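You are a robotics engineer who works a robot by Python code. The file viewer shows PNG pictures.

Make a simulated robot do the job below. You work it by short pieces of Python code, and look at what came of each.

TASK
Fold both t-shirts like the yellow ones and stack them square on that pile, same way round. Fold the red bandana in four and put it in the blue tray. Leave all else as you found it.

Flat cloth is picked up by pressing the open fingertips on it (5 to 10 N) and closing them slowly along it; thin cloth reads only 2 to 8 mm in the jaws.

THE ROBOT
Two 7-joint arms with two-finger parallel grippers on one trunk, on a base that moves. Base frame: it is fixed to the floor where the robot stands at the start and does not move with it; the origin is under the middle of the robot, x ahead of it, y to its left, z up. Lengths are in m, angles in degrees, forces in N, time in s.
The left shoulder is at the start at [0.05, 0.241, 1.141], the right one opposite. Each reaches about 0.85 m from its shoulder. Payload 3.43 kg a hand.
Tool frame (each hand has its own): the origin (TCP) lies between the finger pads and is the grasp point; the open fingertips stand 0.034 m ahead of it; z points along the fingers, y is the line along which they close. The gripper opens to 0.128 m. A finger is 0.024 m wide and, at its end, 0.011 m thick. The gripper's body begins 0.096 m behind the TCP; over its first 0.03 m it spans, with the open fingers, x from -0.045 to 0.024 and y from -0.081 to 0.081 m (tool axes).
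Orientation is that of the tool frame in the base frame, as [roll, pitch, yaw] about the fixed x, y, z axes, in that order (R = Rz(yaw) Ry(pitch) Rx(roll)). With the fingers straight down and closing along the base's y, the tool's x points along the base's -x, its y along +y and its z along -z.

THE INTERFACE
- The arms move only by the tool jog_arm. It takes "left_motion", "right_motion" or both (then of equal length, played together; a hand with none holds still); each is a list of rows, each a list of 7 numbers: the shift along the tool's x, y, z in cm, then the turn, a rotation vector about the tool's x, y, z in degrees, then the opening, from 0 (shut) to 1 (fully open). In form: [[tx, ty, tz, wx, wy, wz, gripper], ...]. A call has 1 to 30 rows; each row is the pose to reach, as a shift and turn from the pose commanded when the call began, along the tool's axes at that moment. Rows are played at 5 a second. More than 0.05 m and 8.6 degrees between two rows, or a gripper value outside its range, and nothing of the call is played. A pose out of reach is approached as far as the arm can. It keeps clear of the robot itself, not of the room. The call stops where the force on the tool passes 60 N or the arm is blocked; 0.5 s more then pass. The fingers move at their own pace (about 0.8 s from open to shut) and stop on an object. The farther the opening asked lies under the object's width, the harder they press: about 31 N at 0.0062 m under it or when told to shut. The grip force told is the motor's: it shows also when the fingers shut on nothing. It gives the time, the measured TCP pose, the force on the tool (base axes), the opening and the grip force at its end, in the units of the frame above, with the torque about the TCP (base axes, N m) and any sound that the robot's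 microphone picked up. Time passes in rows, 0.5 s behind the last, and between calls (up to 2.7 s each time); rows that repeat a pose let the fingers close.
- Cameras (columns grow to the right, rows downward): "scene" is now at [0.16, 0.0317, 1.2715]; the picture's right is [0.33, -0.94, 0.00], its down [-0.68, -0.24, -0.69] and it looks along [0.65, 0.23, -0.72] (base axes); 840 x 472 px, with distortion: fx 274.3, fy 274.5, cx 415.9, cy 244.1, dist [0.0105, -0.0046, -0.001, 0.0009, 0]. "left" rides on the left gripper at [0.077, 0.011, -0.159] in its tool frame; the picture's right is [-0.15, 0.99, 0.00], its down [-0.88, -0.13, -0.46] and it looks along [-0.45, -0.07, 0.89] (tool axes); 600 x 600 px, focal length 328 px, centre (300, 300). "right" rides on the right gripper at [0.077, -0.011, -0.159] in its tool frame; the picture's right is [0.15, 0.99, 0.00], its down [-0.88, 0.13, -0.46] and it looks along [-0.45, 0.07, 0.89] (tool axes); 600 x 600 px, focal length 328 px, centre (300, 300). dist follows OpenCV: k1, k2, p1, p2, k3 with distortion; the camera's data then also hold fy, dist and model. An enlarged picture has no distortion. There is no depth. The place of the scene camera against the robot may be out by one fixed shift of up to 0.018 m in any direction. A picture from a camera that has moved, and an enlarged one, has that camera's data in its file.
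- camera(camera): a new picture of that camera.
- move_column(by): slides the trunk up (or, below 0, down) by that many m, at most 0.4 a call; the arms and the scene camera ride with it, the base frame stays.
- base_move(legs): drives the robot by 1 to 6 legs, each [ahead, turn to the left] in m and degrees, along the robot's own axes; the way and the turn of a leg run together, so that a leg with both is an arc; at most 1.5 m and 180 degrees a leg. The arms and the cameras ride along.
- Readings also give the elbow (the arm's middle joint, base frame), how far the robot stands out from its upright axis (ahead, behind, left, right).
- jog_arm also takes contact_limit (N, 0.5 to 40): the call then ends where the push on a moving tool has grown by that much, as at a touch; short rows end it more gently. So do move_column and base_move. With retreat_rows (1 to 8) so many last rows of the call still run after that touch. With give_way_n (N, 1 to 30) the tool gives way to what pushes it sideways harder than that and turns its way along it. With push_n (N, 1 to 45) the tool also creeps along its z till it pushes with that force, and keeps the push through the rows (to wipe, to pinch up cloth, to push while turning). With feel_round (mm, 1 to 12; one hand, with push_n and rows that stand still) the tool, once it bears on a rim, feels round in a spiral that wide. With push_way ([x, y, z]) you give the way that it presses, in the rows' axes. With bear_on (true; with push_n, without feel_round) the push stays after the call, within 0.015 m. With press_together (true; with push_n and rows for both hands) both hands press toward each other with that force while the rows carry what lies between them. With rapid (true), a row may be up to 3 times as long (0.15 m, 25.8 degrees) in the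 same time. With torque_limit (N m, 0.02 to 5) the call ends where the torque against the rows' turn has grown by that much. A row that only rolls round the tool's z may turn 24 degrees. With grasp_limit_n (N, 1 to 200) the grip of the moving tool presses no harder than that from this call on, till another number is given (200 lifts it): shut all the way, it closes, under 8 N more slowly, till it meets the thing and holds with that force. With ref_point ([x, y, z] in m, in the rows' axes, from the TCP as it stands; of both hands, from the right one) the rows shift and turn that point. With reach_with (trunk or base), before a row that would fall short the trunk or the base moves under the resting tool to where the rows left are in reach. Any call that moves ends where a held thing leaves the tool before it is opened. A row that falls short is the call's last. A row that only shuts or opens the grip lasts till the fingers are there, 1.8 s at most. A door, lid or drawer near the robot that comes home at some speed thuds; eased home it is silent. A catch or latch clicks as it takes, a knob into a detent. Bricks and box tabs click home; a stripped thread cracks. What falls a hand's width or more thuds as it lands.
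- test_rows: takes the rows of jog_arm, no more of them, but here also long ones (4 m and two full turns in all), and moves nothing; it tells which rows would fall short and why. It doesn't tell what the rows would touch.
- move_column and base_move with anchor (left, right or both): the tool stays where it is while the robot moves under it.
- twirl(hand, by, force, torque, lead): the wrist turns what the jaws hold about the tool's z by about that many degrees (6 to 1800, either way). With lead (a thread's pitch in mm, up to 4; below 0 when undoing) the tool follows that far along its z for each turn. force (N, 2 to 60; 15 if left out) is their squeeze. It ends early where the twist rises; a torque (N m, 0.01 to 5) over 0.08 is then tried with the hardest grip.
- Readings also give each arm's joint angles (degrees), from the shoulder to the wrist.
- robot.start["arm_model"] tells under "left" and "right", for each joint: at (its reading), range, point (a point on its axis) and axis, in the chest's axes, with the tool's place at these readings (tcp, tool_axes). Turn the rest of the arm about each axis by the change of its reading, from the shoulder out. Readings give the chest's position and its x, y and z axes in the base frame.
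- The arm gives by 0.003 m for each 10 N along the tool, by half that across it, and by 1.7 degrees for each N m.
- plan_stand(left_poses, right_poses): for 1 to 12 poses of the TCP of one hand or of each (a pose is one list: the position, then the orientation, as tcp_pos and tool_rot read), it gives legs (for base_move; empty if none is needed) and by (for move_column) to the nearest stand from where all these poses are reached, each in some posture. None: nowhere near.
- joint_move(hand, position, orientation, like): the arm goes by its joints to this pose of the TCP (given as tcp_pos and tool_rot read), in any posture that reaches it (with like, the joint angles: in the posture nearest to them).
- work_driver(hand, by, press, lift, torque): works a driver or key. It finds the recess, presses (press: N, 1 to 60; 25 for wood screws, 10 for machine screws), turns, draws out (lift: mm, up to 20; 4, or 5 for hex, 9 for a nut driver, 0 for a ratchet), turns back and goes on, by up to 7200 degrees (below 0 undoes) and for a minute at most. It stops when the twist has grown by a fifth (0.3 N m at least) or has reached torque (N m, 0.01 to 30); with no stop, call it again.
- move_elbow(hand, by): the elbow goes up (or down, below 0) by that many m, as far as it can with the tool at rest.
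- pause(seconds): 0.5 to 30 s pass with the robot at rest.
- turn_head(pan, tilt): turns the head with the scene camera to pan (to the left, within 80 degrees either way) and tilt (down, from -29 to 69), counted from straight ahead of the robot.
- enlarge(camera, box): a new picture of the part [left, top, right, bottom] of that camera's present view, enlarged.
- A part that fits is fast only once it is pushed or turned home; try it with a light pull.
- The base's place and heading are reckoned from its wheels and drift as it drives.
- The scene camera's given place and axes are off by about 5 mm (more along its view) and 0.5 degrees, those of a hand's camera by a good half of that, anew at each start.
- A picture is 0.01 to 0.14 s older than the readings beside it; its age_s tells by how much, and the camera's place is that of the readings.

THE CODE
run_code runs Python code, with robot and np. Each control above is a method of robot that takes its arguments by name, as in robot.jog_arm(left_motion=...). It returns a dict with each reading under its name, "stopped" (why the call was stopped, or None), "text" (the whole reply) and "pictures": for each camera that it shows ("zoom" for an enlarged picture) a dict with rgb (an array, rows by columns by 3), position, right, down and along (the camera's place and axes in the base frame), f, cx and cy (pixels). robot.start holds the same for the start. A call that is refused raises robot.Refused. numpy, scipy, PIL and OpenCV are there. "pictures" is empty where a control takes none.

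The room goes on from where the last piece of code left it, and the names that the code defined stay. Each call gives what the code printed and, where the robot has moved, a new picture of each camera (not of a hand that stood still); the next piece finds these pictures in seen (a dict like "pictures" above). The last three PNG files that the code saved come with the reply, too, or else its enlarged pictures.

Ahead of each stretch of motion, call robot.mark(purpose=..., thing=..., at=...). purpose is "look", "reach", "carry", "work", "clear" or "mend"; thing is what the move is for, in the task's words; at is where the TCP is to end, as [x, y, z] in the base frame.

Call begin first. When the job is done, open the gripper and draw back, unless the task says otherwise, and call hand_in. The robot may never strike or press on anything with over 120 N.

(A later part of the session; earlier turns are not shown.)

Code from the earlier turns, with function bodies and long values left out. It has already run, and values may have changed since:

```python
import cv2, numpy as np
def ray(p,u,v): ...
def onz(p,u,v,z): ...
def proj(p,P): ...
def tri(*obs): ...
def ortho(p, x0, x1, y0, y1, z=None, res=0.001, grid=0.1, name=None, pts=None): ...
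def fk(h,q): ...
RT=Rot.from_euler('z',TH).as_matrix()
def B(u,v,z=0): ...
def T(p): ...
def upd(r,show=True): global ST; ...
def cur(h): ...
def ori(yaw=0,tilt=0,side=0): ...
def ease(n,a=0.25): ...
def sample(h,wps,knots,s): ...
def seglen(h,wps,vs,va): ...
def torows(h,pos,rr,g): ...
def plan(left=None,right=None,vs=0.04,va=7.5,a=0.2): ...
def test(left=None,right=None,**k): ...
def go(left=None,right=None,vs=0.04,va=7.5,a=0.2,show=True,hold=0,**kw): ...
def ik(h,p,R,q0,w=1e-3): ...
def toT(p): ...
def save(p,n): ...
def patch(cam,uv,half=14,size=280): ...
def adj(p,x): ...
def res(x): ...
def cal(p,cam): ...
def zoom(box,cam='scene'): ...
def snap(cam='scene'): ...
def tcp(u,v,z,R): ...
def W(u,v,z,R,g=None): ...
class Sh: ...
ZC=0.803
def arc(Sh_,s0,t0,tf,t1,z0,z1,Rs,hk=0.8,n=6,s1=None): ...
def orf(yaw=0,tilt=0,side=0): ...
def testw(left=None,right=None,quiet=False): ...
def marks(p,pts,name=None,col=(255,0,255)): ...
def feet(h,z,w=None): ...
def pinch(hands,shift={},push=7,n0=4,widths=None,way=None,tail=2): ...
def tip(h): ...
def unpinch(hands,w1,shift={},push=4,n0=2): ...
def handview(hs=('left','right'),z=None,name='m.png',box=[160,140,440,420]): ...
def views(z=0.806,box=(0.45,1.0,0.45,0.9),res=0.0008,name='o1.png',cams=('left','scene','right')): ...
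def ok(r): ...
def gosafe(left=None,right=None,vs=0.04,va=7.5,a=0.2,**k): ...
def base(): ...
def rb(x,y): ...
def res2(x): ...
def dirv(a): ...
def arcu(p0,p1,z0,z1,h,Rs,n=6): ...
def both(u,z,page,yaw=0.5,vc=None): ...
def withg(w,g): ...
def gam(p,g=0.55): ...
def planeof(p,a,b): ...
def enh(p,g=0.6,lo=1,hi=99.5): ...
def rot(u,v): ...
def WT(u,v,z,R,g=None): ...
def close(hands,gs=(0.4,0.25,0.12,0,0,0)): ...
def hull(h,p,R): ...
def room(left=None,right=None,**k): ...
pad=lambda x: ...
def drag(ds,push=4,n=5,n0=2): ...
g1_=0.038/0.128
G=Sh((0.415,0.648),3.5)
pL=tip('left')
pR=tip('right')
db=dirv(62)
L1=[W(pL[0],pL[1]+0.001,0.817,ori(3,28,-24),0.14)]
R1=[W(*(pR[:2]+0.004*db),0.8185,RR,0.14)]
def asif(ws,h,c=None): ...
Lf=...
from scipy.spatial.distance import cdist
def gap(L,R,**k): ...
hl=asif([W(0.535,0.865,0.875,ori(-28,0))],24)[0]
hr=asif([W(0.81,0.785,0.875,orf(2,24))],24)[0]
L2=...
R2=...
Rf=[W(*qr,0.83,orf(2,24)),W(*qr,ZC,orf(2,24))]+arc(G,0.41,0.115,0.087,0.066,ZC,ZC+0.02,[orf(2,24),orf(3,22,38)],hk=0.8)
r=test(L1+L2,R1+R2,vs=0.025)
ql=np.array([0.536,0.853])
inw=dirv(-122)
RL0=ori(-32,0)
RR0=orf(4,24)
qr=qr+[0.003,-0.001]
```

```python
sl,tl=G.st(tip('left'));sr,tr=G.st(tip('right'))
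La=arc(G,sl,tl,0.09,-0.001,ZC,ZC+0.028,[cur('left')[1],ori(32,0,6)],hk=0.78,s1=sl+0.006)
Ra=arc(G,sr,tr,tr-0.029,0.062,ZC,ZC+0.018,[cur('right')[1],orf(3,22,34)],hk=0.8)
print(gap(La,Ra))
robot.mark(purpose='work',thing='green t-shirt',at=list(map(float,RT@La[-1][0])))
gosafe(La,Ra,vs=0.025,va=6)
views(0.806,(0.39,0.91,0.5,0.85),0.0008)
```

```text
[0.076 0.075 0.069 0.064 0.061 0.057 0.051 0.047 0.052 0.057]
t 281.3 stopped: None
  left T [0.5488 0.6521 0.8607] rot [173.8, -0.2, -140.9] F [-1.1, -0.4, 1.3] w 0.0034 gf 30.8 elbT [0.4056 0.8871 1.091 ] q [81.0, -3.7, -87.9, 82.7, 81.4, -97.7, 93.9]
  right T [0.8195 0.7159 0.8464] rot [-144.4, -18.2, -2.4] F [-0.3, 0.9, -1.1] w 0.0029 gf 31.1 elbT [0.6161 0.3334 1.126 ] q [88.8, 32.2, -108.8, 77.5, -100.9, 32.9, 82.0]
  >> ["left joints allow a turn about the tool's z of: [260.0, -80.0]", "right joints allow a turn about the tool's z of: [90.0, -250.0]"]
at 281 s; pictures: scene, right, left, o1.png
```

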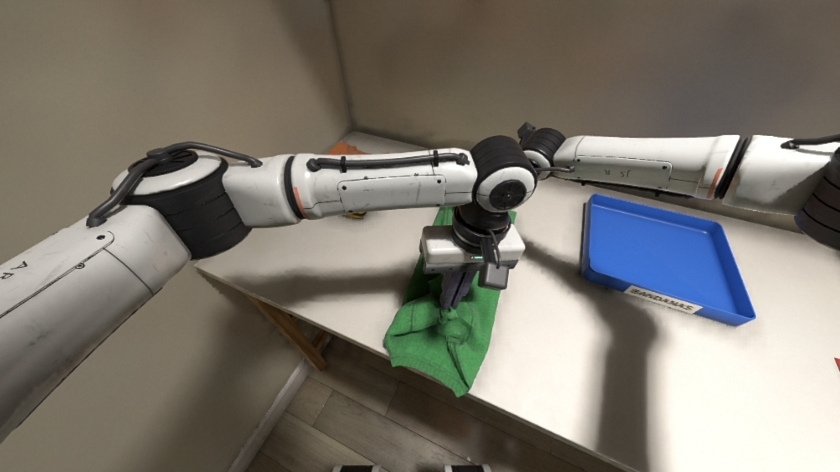

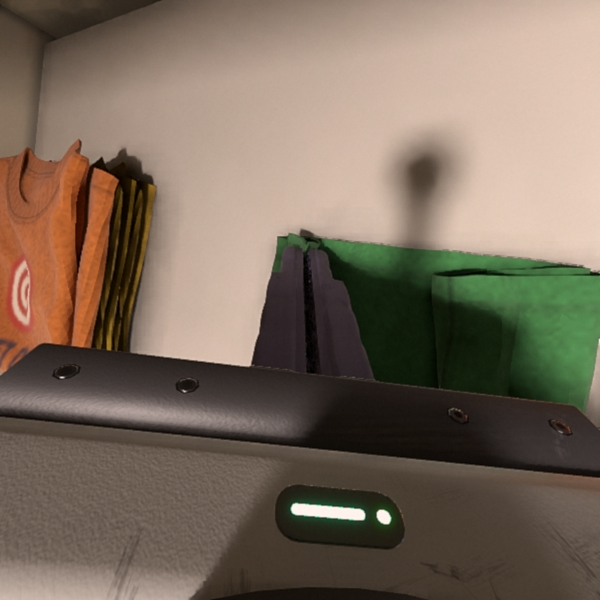

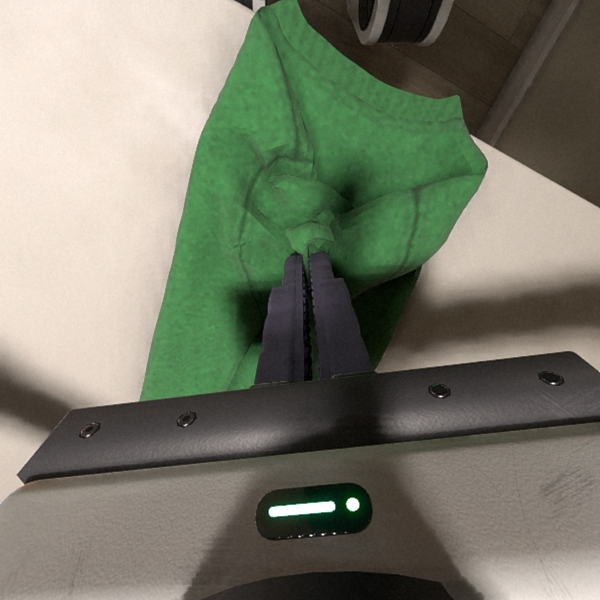

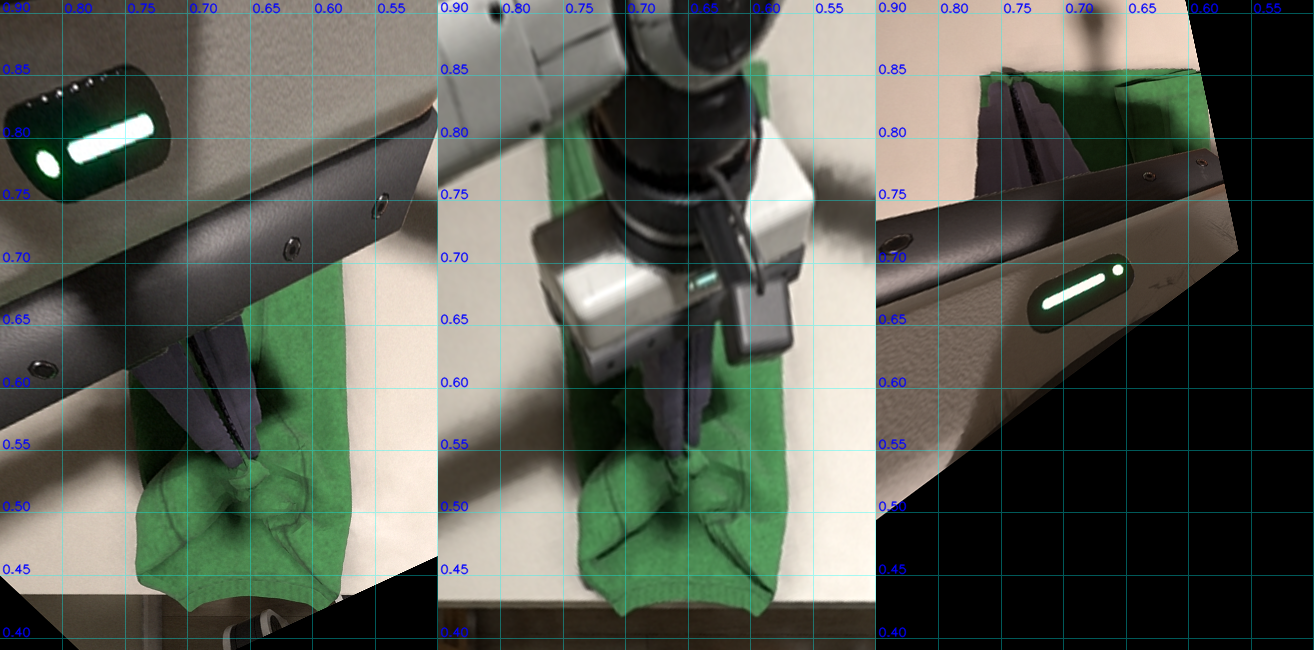

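```python
pL=tip('left');pR=tip('right');RL=cur('left')[1];RR=cur('right')[1]
db=dirv(-58)
L1=[W(*(pL[:2]+0.004*db),0.8215,RL,0.14)];R1=[W(pR[0],pR[1]-0.001,0.817,orf(3,22,24),0.14)]
L2=[W(*(pL[:2]+0.025*db),0.8205,ori(32,0,2),0.14),W(*(pL[:2]+0.052*db),0.820,ori(32,0,-3),0.14),W(*(pL[:2]+0.05*db),0.865,ori(25,3,-5),0.2)]
R2=[W(pR[0]+0.001,pR[1]-0.025,0.8135,orf(3,22,14),0.14),W(pR[0]+0.003,pR[1]-0.06,0.812,orf(3,22,12),0.14),W(pR[0],pR[1]-0.085,0.86,orf(6,22,10),0.2)]
cL=np.array([0.848,0.766]);cR=np.array([0.855,0.585]);YW=52;TL=34;AX=3.0
dL=-dirv(90-YW+AX);dR=-dirv(-(90-YW)+AX);w0=0.044;gH=w0/0.128
RL0=ori(-YW+AX,TL);RR0=orf(YW+AX,TL)
pl=cL+(0.017+w0/2)*dL+0.008*dirv(-YW+AX);pr=cR+(0.017+w0/2)*dR+0.008*dirv(YW+AX)
gl_=pl+0.019*dL;gr_=pr+0.019*dR;print(pl,pr,G.st(gl_),G.st(gr_))
L3=[W(0.66,0.76,0.90,ori(-15,20),0.3),W(pl[0]-0.02,pl[1]+0.03,0.87,RL0,gH),W(*pl,ZC+0.028,RL0)]
R3=[W(0.80,0.58,0.885,orf(30,28,5),0.3),W(pr[0]-0.02,pr[1]-0.03,0.87,RR0,gH),W(*pr,ZC+0.028,RR0)]
eLp=G.p(0.05,0.047);eRp=G.p(0.05,-0.047)
La=arcu(gl_,eLp,ZC,0.828,0.135,[RL0,ori(-90+AX,TL),ori(-180+YW+AX,TL-6)])
Ra=arcu(gr_,eRp,ZC,0.828,0.135,[RR0,orf(90+AX,TL),orf(180-YW+AX,TL-6)])
print(gap(L1+L2+L3,R1+R2+R3))
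test(L1+L2+L3,R1+R2+R3)
eL=dirv(150+AX);eR=dirv(-150+AX)
Lb=[W(*(eLp+0.07*eL),0.813,ori(-125+AX,12))];Rb_=[W(*(eRp+0.07*eR),0.813,orf(125+AX,12))]
for h in (24.2,12,0):
    print(h,end=': ');testw(L2+asif(L3+[W(*gl_,ZC,RL0)]+La+Lb,h),R2+asif(R3+[W(*gr_,ZC,RR0)]+Ra+Rb_,h))
```

```text
[0.8238 0.7344] [0.8276 0.6139] [0.3983 0.0497] [ 0.3949 -0.0474]
[0.053 0.047 0.047 0.053 0.047 0.057 0.067 0.066 0.065 0.054 0.081 0.106 0.113 0.11  0.115 0.129 0.128 0.111 0.083 0.068]
20 rows: left hand would fall short: row 19, 20 (row 19: joint 4 at its end (1 is at the shoulder); short by 0.011 m and 0.0 degrees; no clear posture reaches the last pose from here; it does with the base 0.1 m ahead and 0.0 to the left; it does with the tool turned by [19.0, -16.0, 17.0] degrees about the base axes; with reach_with the robot looks for a place from which the rows are in reach)
24.2: left hand would fall short: row 6 (row 6: joint 4 at its end (1 is at the shoulder); short by 0.018 m and 0.0 degrees; another posture of the arm reaches the last pose; with reach_with the robot looks for a place from which the rows are in reach)
right hand would fall short: row 14 (row 14: joint 4 at its end (1 is at the shoulder); short by 0.007 m and 1.0 degrees; the last pose is in reach with the trunk moved by 0.05 m; with reach_with the robot looks for a place from which the rows are in reach)
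12: every row is in reach
0: left hand would fall short: row 14 (row 14: joint 4 at its end (1 is at the shoulder); short by 0.004 m and 1.0 degrees; the last pose is in reach with the trunk moved by 0.05 m; with reach_with the robot looks for a place from which the rows are in reach)
at 281 s; pictures: scene
```

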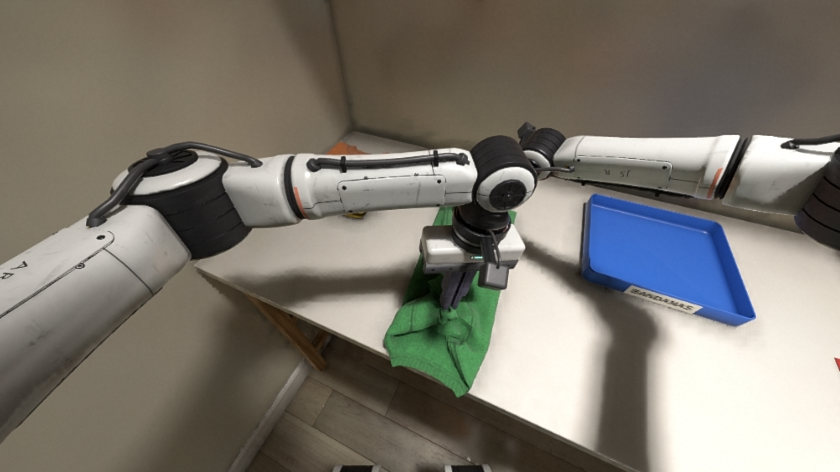

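```python
YL=36
dL=-dirv(90-YL);RL0=ori(-YL,TL)
gl_=G.p(0.398,0.048);pl=gl_-0.019*dL
L3=[W(0.66,0.76,0.90,ori(-15,20),0.3),W(pl[0]-0.02,pl[1]+0.03,0.87,RL0,gH),W(*pl,ZC+0.028,RL0)]
La=arcu(gl_,eLp,ZC,0.828,0.135,[RL0,ori(-90+AX,TL),ori(-180+YL+2*AX+8,TL-6)])
Rb_=[W(*(eRp+0.06*eR),0.813,orf(125+AX,26))];Lb=[W(*(eLp+0.06*eL),0.813,ori(-125+AX,16))]
testw(L2+L3+[W(*pl,ZC,RL0)]+La+Lb,R2+R3+[W(*pr,ZC,RR0)]+Ra+Rb_)
VC=1.003
for pg in (48,58):
  P=[both(0.925,1.055,pg),both(0.928,1.02,pg),both(0.85,1.0,pg),both(0.775,0.934,50),both(0.731,0.884,52)]
  for d in (0,0.03,0.05,0.075):
    c=base()[0]+d*dirv(24.2)
    print(pg,d,end=': ');r=testw([W(*rb(0.5,0.25),1.0,ori(-60,0,30))]+asif([p[0] for p in P],24.2,c),[W(*rb(0.5,0.05),1.0,orf(90,28,-30))]+asif([p[1] for p in P],24.2,c),quiet=True);print(r['text'][:420].replace('\n',' | '))
```

```text
every row is in reach
48 0: left hand would fall short: row 2, 3, 4 (row 2: the arm is stretched; short by 0.061 m and 5.0 degrees; another posture of the arm reaches the last pose; with reach_with the robot looks for a place from which the rows are in reach) | right hand would fall short: row 2, 3 (row 2: the arm is stretched; short by 0.034 m and 2.0 degrees; the last pose is in reach with the trunk moved by -0.1 m; with reach_with the robot lo
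48 0.03: left hand would fall short: row 2, 3 (row 2: the arm is stretched; short by 0.028 m and 2.0 degrees; another posture of the arm reaches the last pose; with reach_with the robot looks for a place from which the rows are in reach)
48 0.05: left hand would fall short: row 2, 3 (row 2: the arm is stretched; short by 0.007 m and 1.0 degrees; another posture of the arm reaches the last pose; with reach_with the robot looks for a place from which the rows are in reach)
48 0.075: every row is in reach
58 0: left hand would fall short: row 2, 3 (row 2: the arm is stretched; short by 0.028 m and 3.0 degrees; another posture of the arm reaches the last pose; with reach_with the robot looks for a place from which the rows are in reach) | right hand would fall short: row 2, 3 (row 2: the arm is stretched; short by 0.01 m and 1.0 degrees; the last pose is in reach with the trunk moved by -0.1 m; with reach_with the robot looks 
58 0.03: every row is in reach
58 0.05: every row is in reach
58 0.075: every row is in reach
at 281 s; pictures: scene
```

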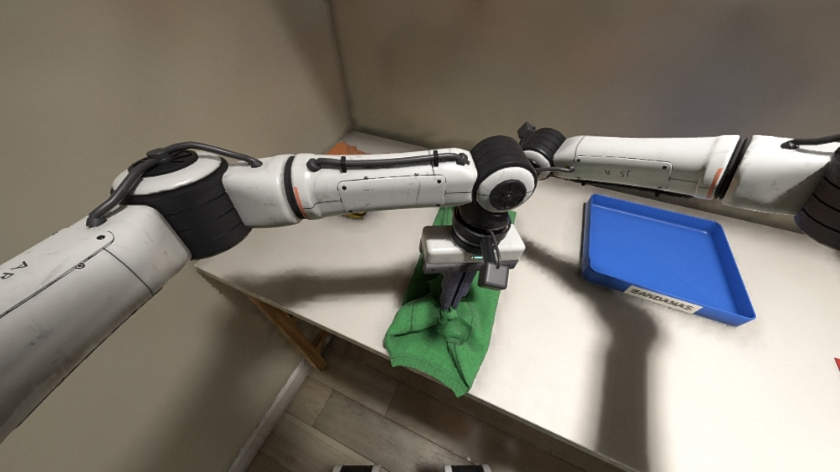

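```python
r=test(L1+L2+L3,R1+R2+R3,vs=0.025)
if ok(r):
    robot.mark(purpose='clear',thing='green t-shirt',at=list(map(float,RT@L2[-1][0])))
    go(L1,R1,vs=0.01,va=5,hold=1,show=False)
    go(L2,R2,vs=0.022,show=False)
    robot.mark(purpose='reach',thing='green t-shirt',at=list(map(float,RT@L3[-1][0])))
    go(L3,R3)
    zl,zr=handview(z=0.808)
    z1=zoom([360,180,540,410]);save(z1,'z1.png')
    ortho(z1,0.39,0.91,0.5,0.85,z=0.808,res=0.0006,grid=0.05,name='o2.png');
```

```text
25 rows: every row is in reach
t 287.3 stopped: None
  left T [0.8057 0.7464 0.8649] rot [180.0, 34.0, 151.3] F [1.6, 3.0, 0.2] w 0.0448 gf 0.1 elbT [0.4037 0.8803 1.075 ] q [76.7, -4.9, -74.0, 34.9, 82.8, -57.4, -26.2]
  right T [0.8168 0.5985 0.8664] rot [179.9, -33.8, 62.2] F [-0.6, 1.3, -1.1] w 0.0428 gf 0.1 elbT [0.5959 0.2483 1.163 ] q [98.3, 48.1, -116.3, 89.8, -92.1, 36.8, 13.5]
  >> ["left joints allow a turn about the tool's z of: [140.0, -200.0]", "right joints allow a turn about the tool's z of: [160.0, -180.0]"]
at 287 s; pictures: scene, right, left, m.png, z1.png, o2.png
```

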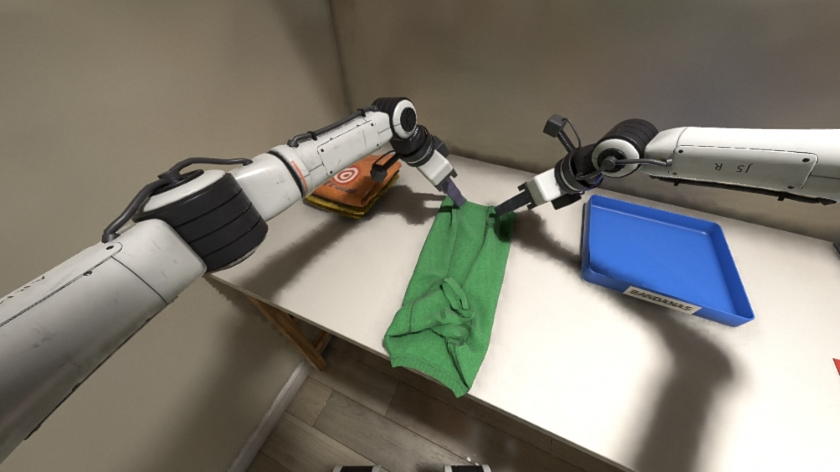

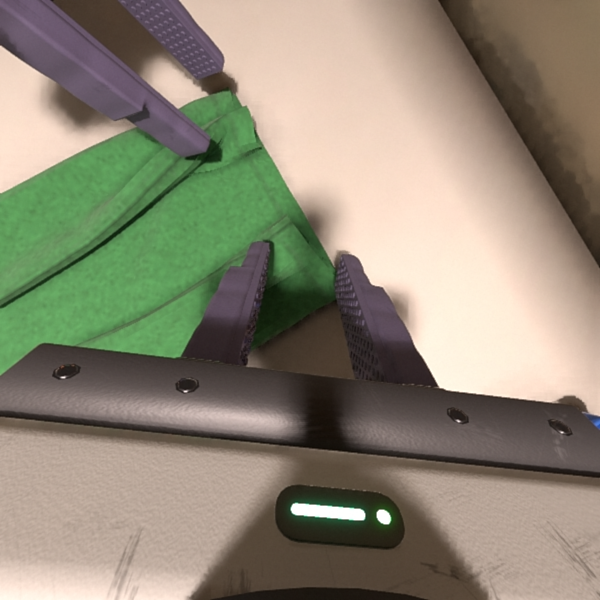

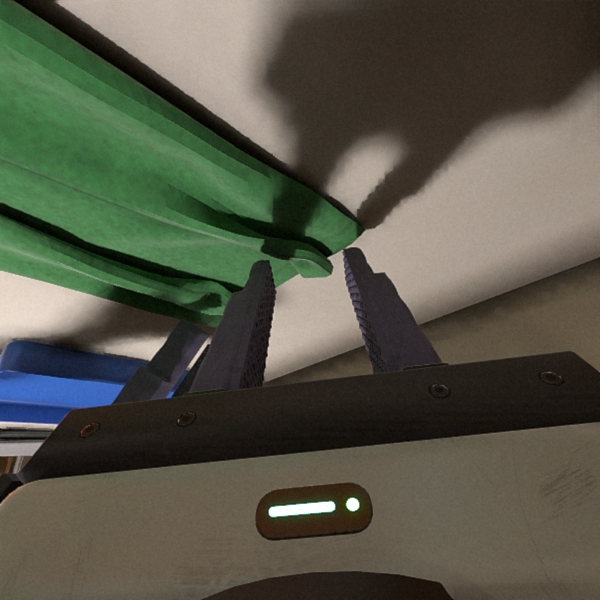

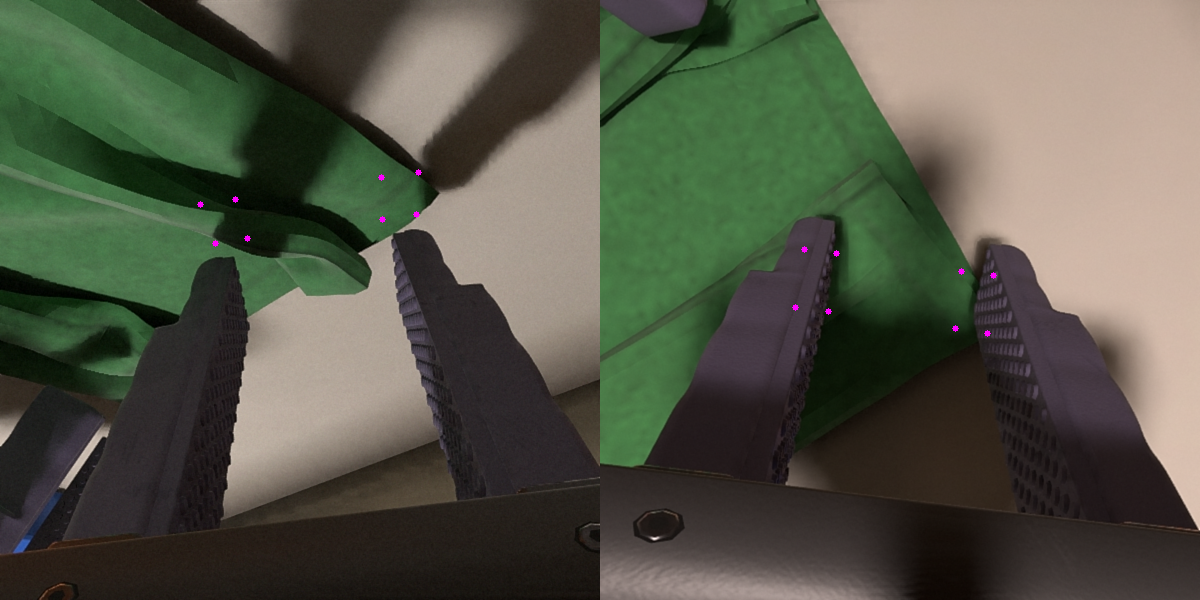

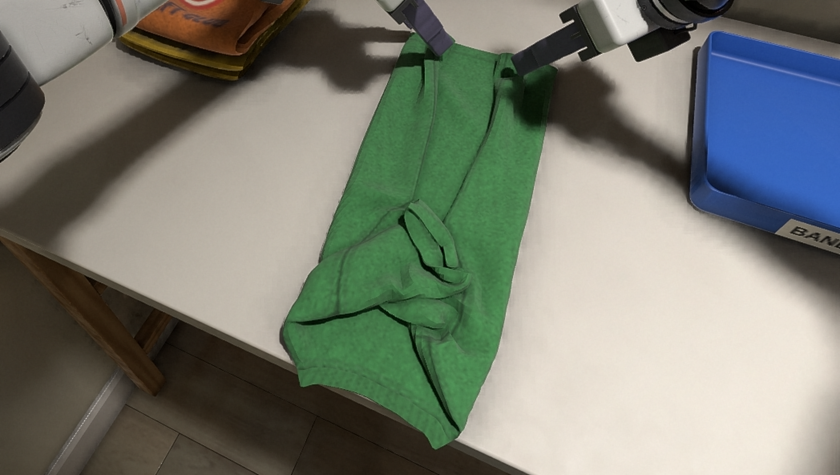

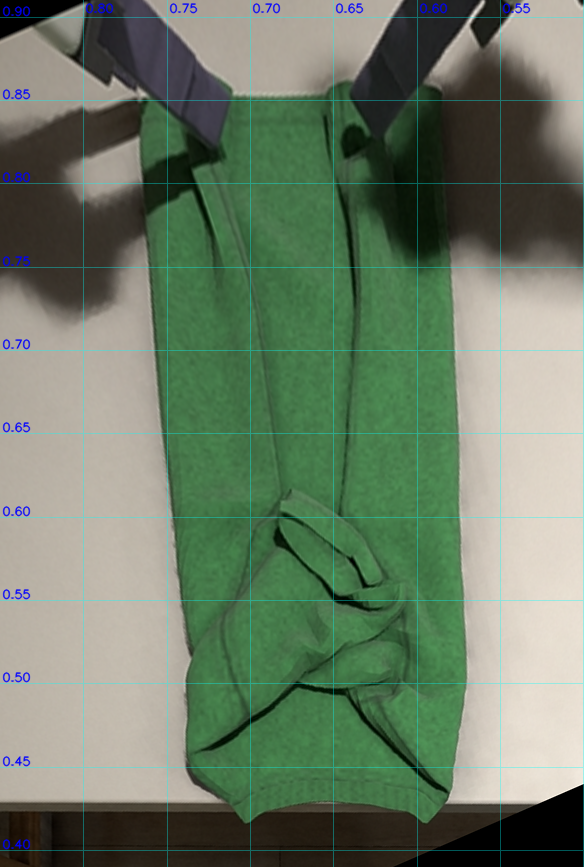

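```python
zs=zoom([420,270,490,350],'scene');save(zs,'z1.png')
sr_=snap('right');sl_=snap('left')
for q in ([0.59,0.66,0.83],[0.55,0.62,0.82]): print(proj(sr_,np.array(q)),proj(sl_,np.array(q)))
```

```text
(array([-102.5401,  386.1913]), np.float64(0.1874431904468259)) (array([-373.2058,   88.9166]), np.float64(0.1010154097991512))
(array([-126.8244,  479.6681]), np.float64(0.18992796207726736)) (array([-548.9561,   73.6016]), np.float64(0.10219120919566473))
at 287 s; pictures: z1.png
```

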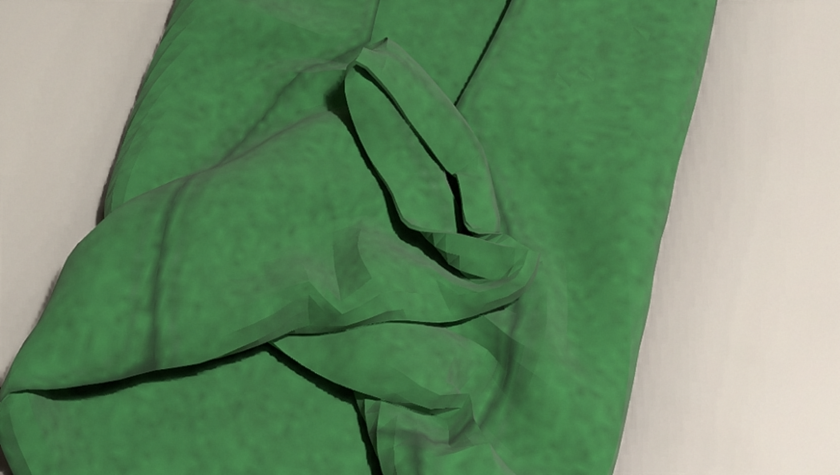

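```python
db=dirv(-42);c0=np.array([0.572,0.662]);Rb=ori(-42,5)
L=[W(0.76,0.75,0.87,ori(-38,26),0.25),W(*(c0-0.05*db),0.865,Rb,0.17),W(*(c0-0.036*db),0.824,Rb,0.17)]
L2=[W(*(c0-0.012*db),0.8155,Rb,0.17),W(*(c0+0.025*db),0.813,Rb),W(*(c0+0.062*db),0.811,Rb),W(*(c0+0.075*db),0.85,ori(-40,10)),W(0.77,0.75,0.87,RL0,gH),W(*pl,ZC+0.028,RL0)]
r=test(L+L2,None,vs=0.03)
if ok(r):
    robot.mark(purpose='work',thing='green t-shirt',at=list(map(float,RT@L2[2][0])))
    go(L,None,vs=0.038,show=False)
    go(L2,None,vs=0.026)
    z1=zoom([360,180,540,410]);save(z1,'z1.png')
    zl,zr=handview(z=0.808)
```

```text
30 rows: every row is in reach
t 294.4 stopped: None
  left T [0.8049 0.7469 0.8657] rot [-179.8, 34.0, 151.4] F [0.2, 1.7, 0.4] w 0.0448 gf 0.2 elbT [0.4039 0.8813 1.076 ] q [76.5, -4.8, -73.9, 35.0, 82.9, -57.5, -26.3]
  right T [0.8166 0.5987 0.8664] rot [179.8, -33.8, 62.2] F [-0.5, 1.0, -2.6] w 0.0428 gf 0.0 elbT [0.5959 0.2483 1.165 ] q [98.1, 48.0, -116.5, 89.8, -92.4, 36.5, 13.7]
  >> ["left joints allow a turn about the tool's z of: [140.0, -200.0]"]
at 294 s; pictures: scene, z1.png, m.png
```

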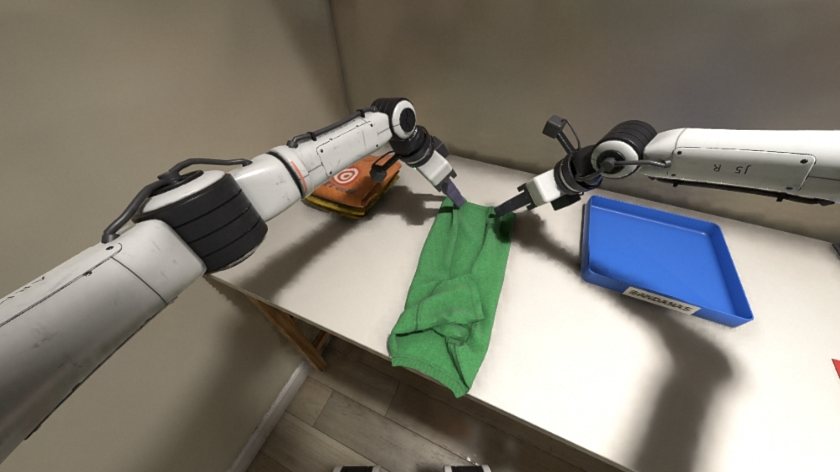

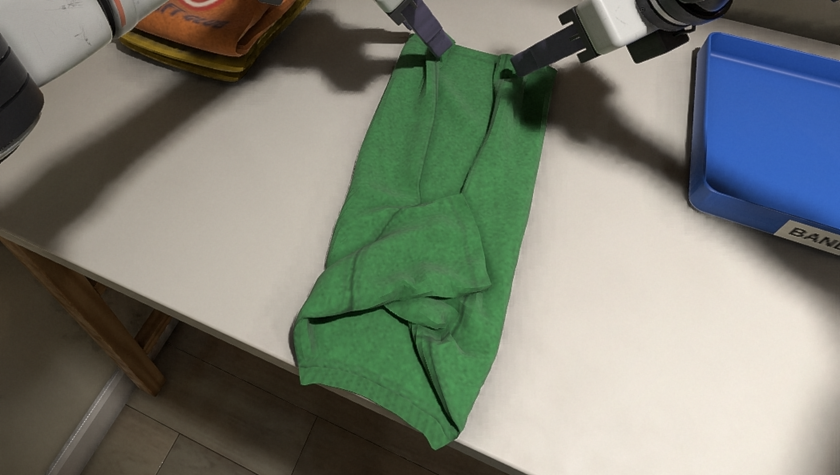

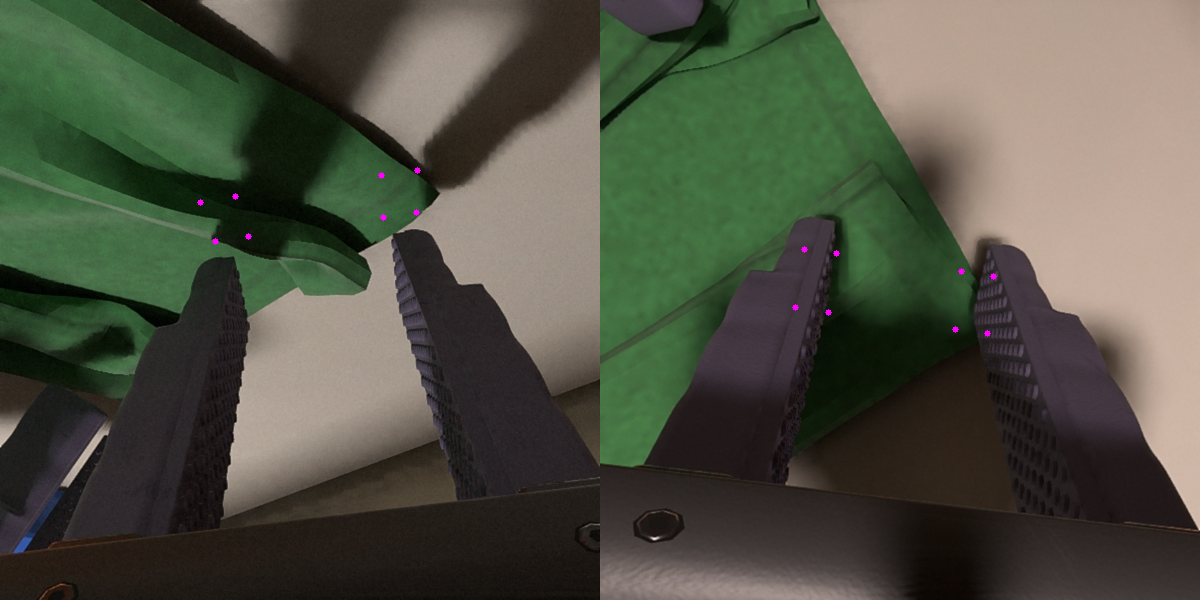

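```python
pr=pr+0.004*dR+0.002*dirv(55);pl=pl+0.001*dL
robot.mark(purpose='reach',thing='green t-shirt',at=list(map(float,RT@np.r_[pl,0.835])))
gosafe([W(*pl,0.809,RL0)],[W(*pr,0.809,RR0)],vs=0.015,show=False)
pinch(['left','right'],{'left':dL,'right':dR},push=8,tail=3)
zl,zr=handview(z=0.806)
print(tip('left'),G.st(tip('left')),tip('right'),G.st(tip('right')))
z1=zoom([410,170,540,260]);save(z1,'z1.png')
```

```text
t 298.5 stopped: None
  left T [0.7992 0.7275 0.8398] rot [179.7, 34.5, 151.4] F [2.0, 5.3, 8.9] w 0.0059 gf 4.9 elbT [0.4003 0.8768 1.059 ] q [73.3, -5.3, -74.9, 37.3, 79.5, -54.1, -23.0]
  right T [0.8056 0.6209 0.8379] rot [179.7, -34.8, 62.5] F [2.9, -1.8, 9.3] w 0.0046 gf 30.9 elbT [0.6024 0.2666 1.15  ] q [94.2, 44.7, -116.8, 89.1, -99.1, 32.7, 20.5]
  >> ['left_mean force: [2.31, 4.89, 7.96]', 'right_mean force: [3.15, 0.02, 8.6]', "left joints allow a turn about the tool's z of: [150.0, -200.0]", "right joints allow a turn about the tool's z of: [150.0, -190.0]"]
[0.8148 0.7164 0.805 ] [0.4033 0.0438] [0.8168 0.6367 0.8031] [ 0.4004 -0.0358]
at 299 s; pictures: scene, right, left, m.png, z1.png
```

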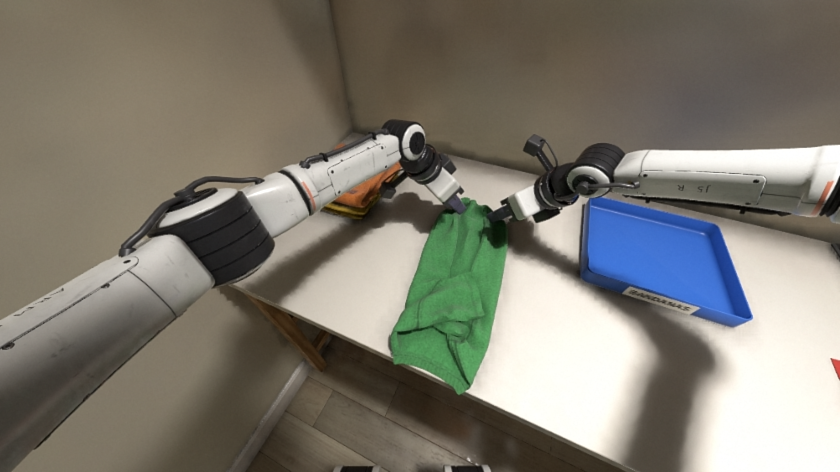

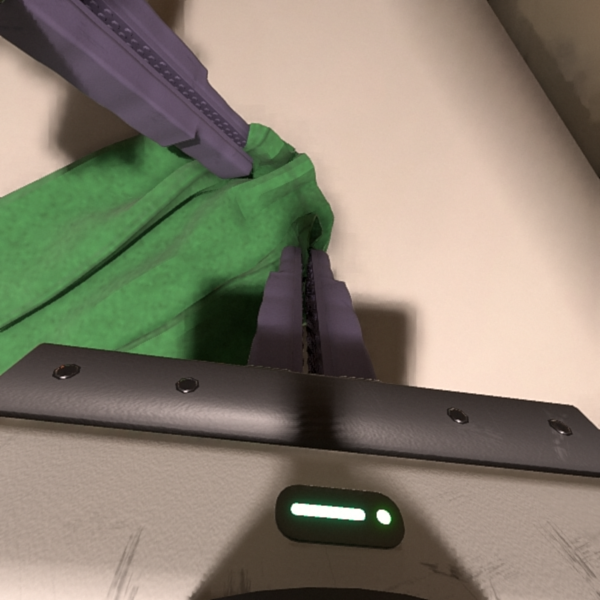

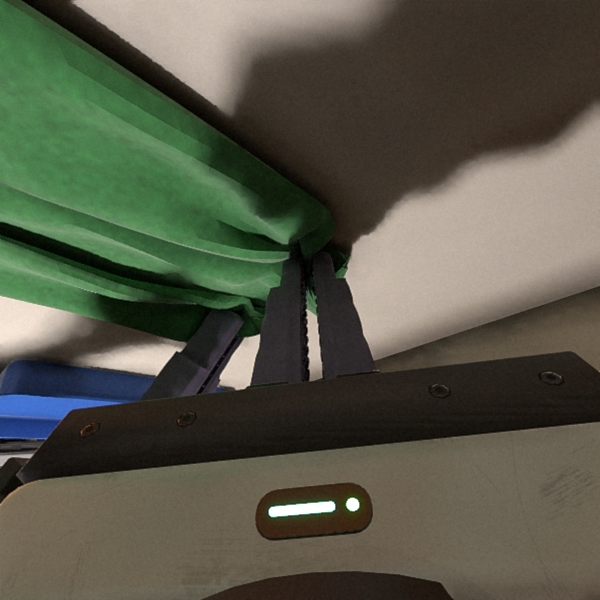

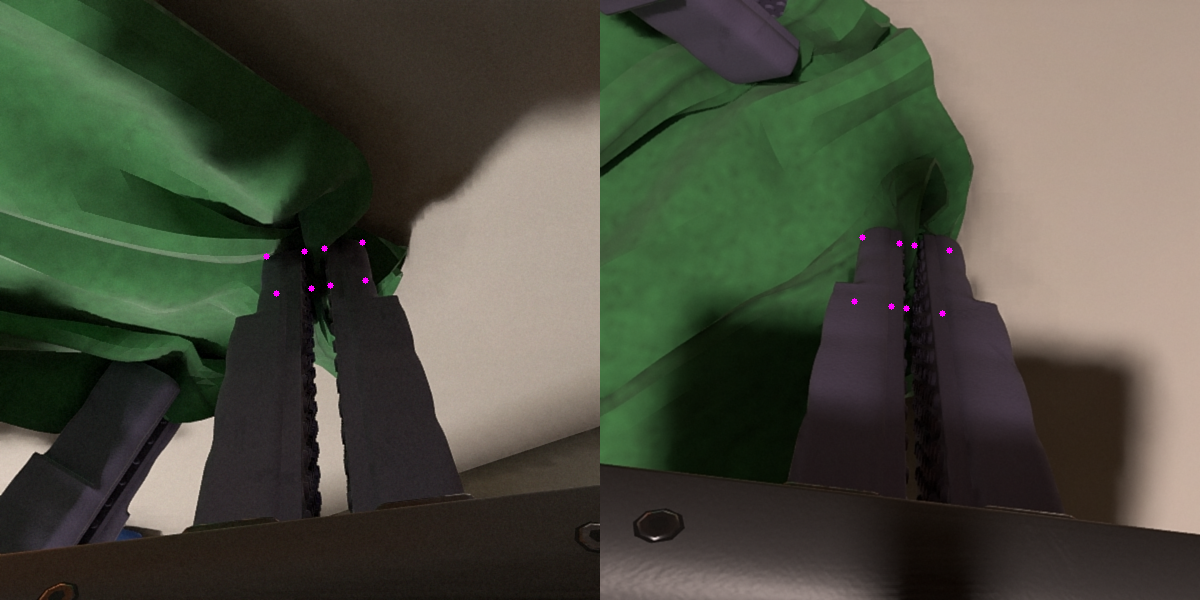

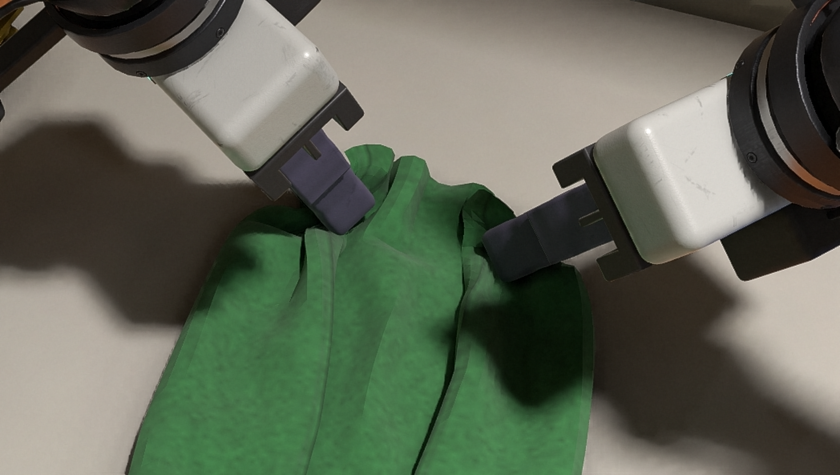

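```python
pL=tip('left');pR=tip('right')
eLp=G.p(0.059,0.047);eRp=G.p(0.061,-0.041)
La=arcu(pL,eLp,ZC,0.828,0.135,[cur('left')[1],ori(-90+AX,TL),ori(-130,TL-6)])
Ra=arcu(pR,eRp,ZC,0.828,0.135,[cur('right')[1],orf(90+AX,TL),orf(180-YW+AX,TL-6)])
print(gap(La,Ra))
robot.mark(purpose='work',thing='green t-shirt',at=list(map(float,RT@La[-1][0])))
gosafe(La,Ra,vs=0.032,va=6)
z1=zoom([360,250,540,420]);save(z1,'z1.png')
views(z=0.812,box=(0.38,0.72,0.5,0.82),res=0.0006)
```

```text
[0.026 0.028 0.032 0.036 0.042 0.049 0.057 0.064 0.058 0.052 0.046 0.041 0.037 0.035 0.03 ]
t 302.7 stopped: None
  left T [0.4806 0.7101 0.8606] rot [-179.4, 28.3, 57.4] F [1.7, 3.3, -0.2] w 0.0055 gf 4.0 elbT [0.3292 0.9898 1.028 ] q [66.7, 19.3, -73.2, 92.9, 96.7, -96.4, -81.7]
  right T [0.4875 0.5977 0.8595] rot [-179.1, -27.9, 138.1] F [-2.3, 1.1, 1.0] w 0.0038 gf 31.1 elbT [0.5884 0.2291 1.154 ] q [95.8, 52.1, -112.2, 126.8, -78.6, 51.5, -40.8]
  >> ["left joints allow a turn about the tool's z of: [90.0, -290.0]", "right joints allow a turn about the tool's z of: [230.0, -130.0]"]
at 303 s; pictures: scene, right, left, z1.png, o1.png
```

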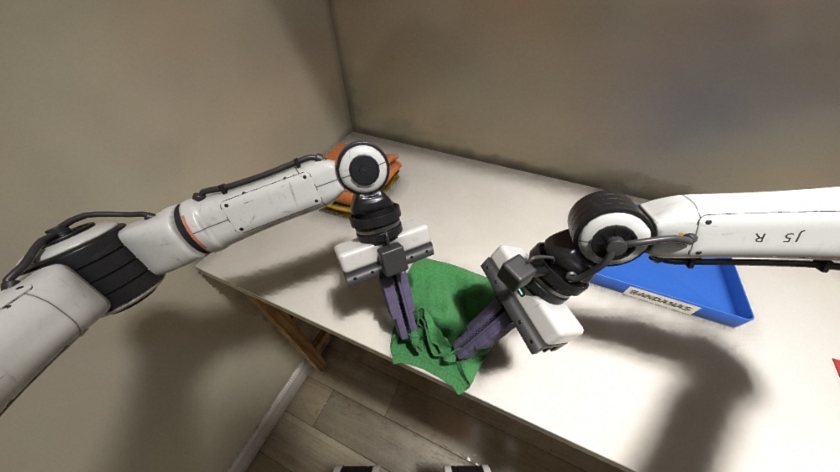

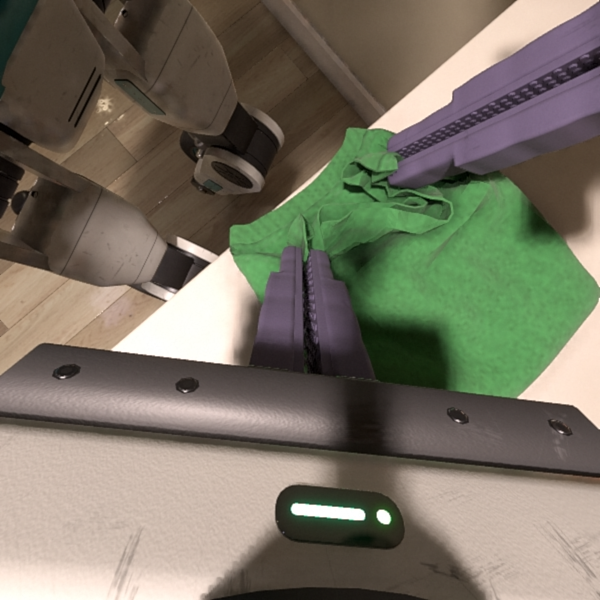

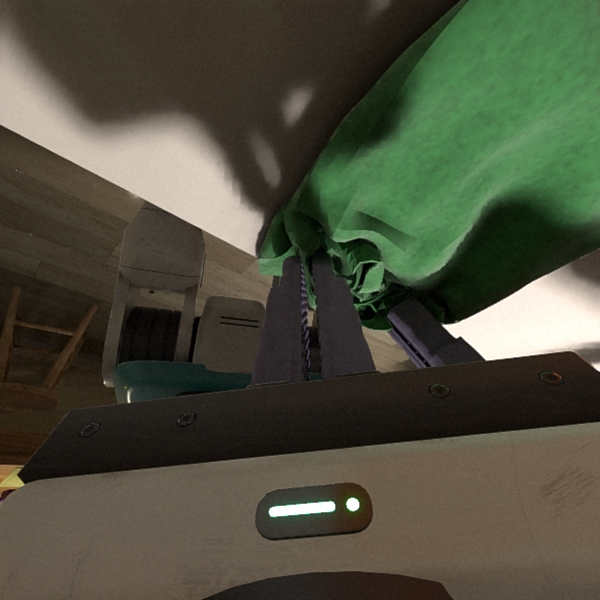

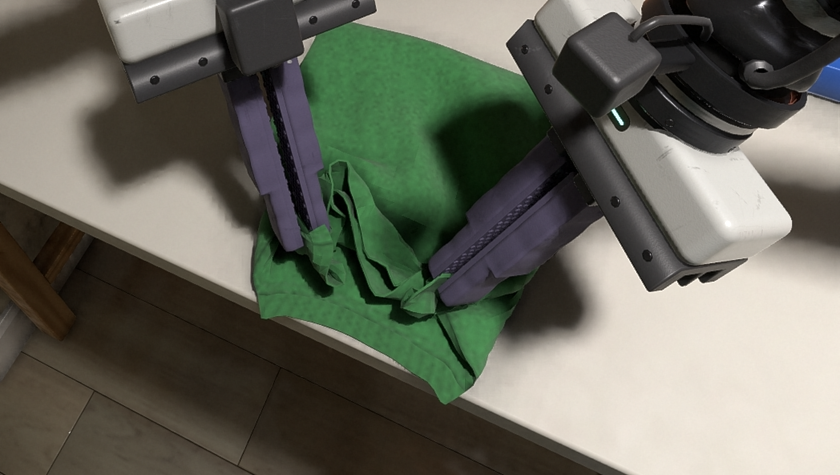

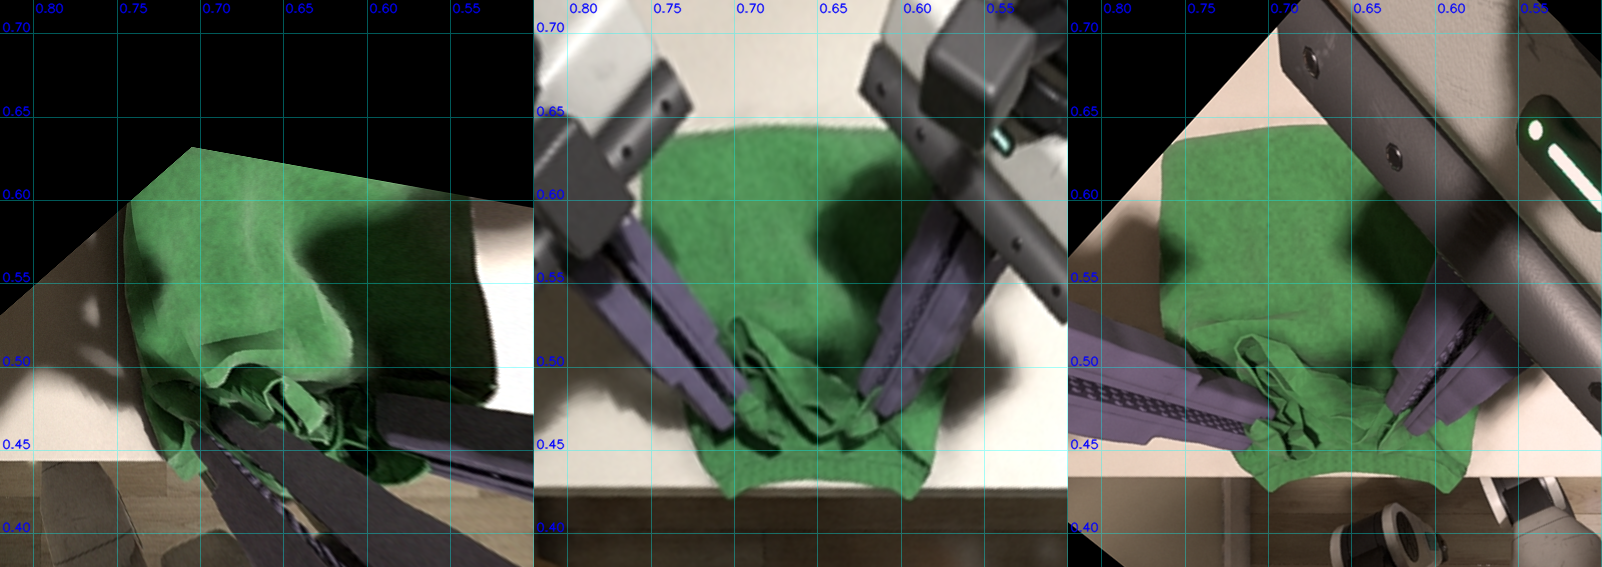

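```python
pL=tip('left');pR=tip('right');RL=cur('left')[1];RR=cur('right')[1]
eL=dirv(153);eR=dirv(-147)
L1=[W(*(pL[:2]+0.005*eL),0.821,RL,0.16)];R1=[W(*(pR[:2]+0.005*eR),0.821,RR,0.16)]
RL2=ori(-122,14);RR2=orf(128,26)
L2=[W(*(pL[:2]+0.035*eL),0.817,RL2,0.16),W(*(pL[:2]+0.07*eL),0.813,RL2,0.16),W(*(pL[:2]+0.075*eL+[0.015,0.01]),0.86,ori(-112,15),0.2),W(0.53,0.80,0.90,ori(-90,12),0.35)]
R2=[W(*(pR[:2]+0.035*eR),0.817,RR2,0.16),W(*(pR[:2]+0.065*eR),0.813,RR2,0.16),W(*(pR[:2]+0.07*eR+[0.02,-0.005]),0.86,orf(125,28),0.2),W(0.56,0.55,0.90,orf(105,26),0.35)]
r=test(L1+L2,R1+R2,vs=0.025)
if ok(r):
    robot.mark(purpose='clear', thing='green t-shirt', at=list(map(float,RT@L2[-1][0])))
    go(L1,R1,vs=0.01,va=5,hold=1,show=False)
    go(L2,R2,vs=0.026)
    z1=zoom([360,250,540,420]);save(z1,'z1.png')
    views(z=0.812,box=(0.38,0.72,0.5,0.82),res=0.0006)
```

```text
13 rows: every row is in reach
t 306.6 stopped: None
  left T [0.53   0.8067 0.9358] rot [-180.0, 12.0, 97.6] F [1.5, 2.2, -0.3] w 0.0435 gf 0.1 elbT [0.3042 1.0375 1.087 ] q [77.2, 29.9, -69.1, 99.9, 90.0, -97.6, -45.2]
  right T [0.5639 0.5351 0.9356] rot [-180.0, -26.2, 112.4] F [1.7, 0.0, -0.9] w 0.0439 gf 0.0 elbT [0.5267 0.1423 1.172 ] q [108.2, 71.5, -109.0, 130.0, -75.1, 61.3, -27.1]
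  >> ["left joints allow a turn about the tool's z of: [120.0, -210.0]", "right joints allow a turn about the tool's z of: [200.0, -140.0]"]
at 307 s; pictures: scene, right, left, z1.png, o1.png
```

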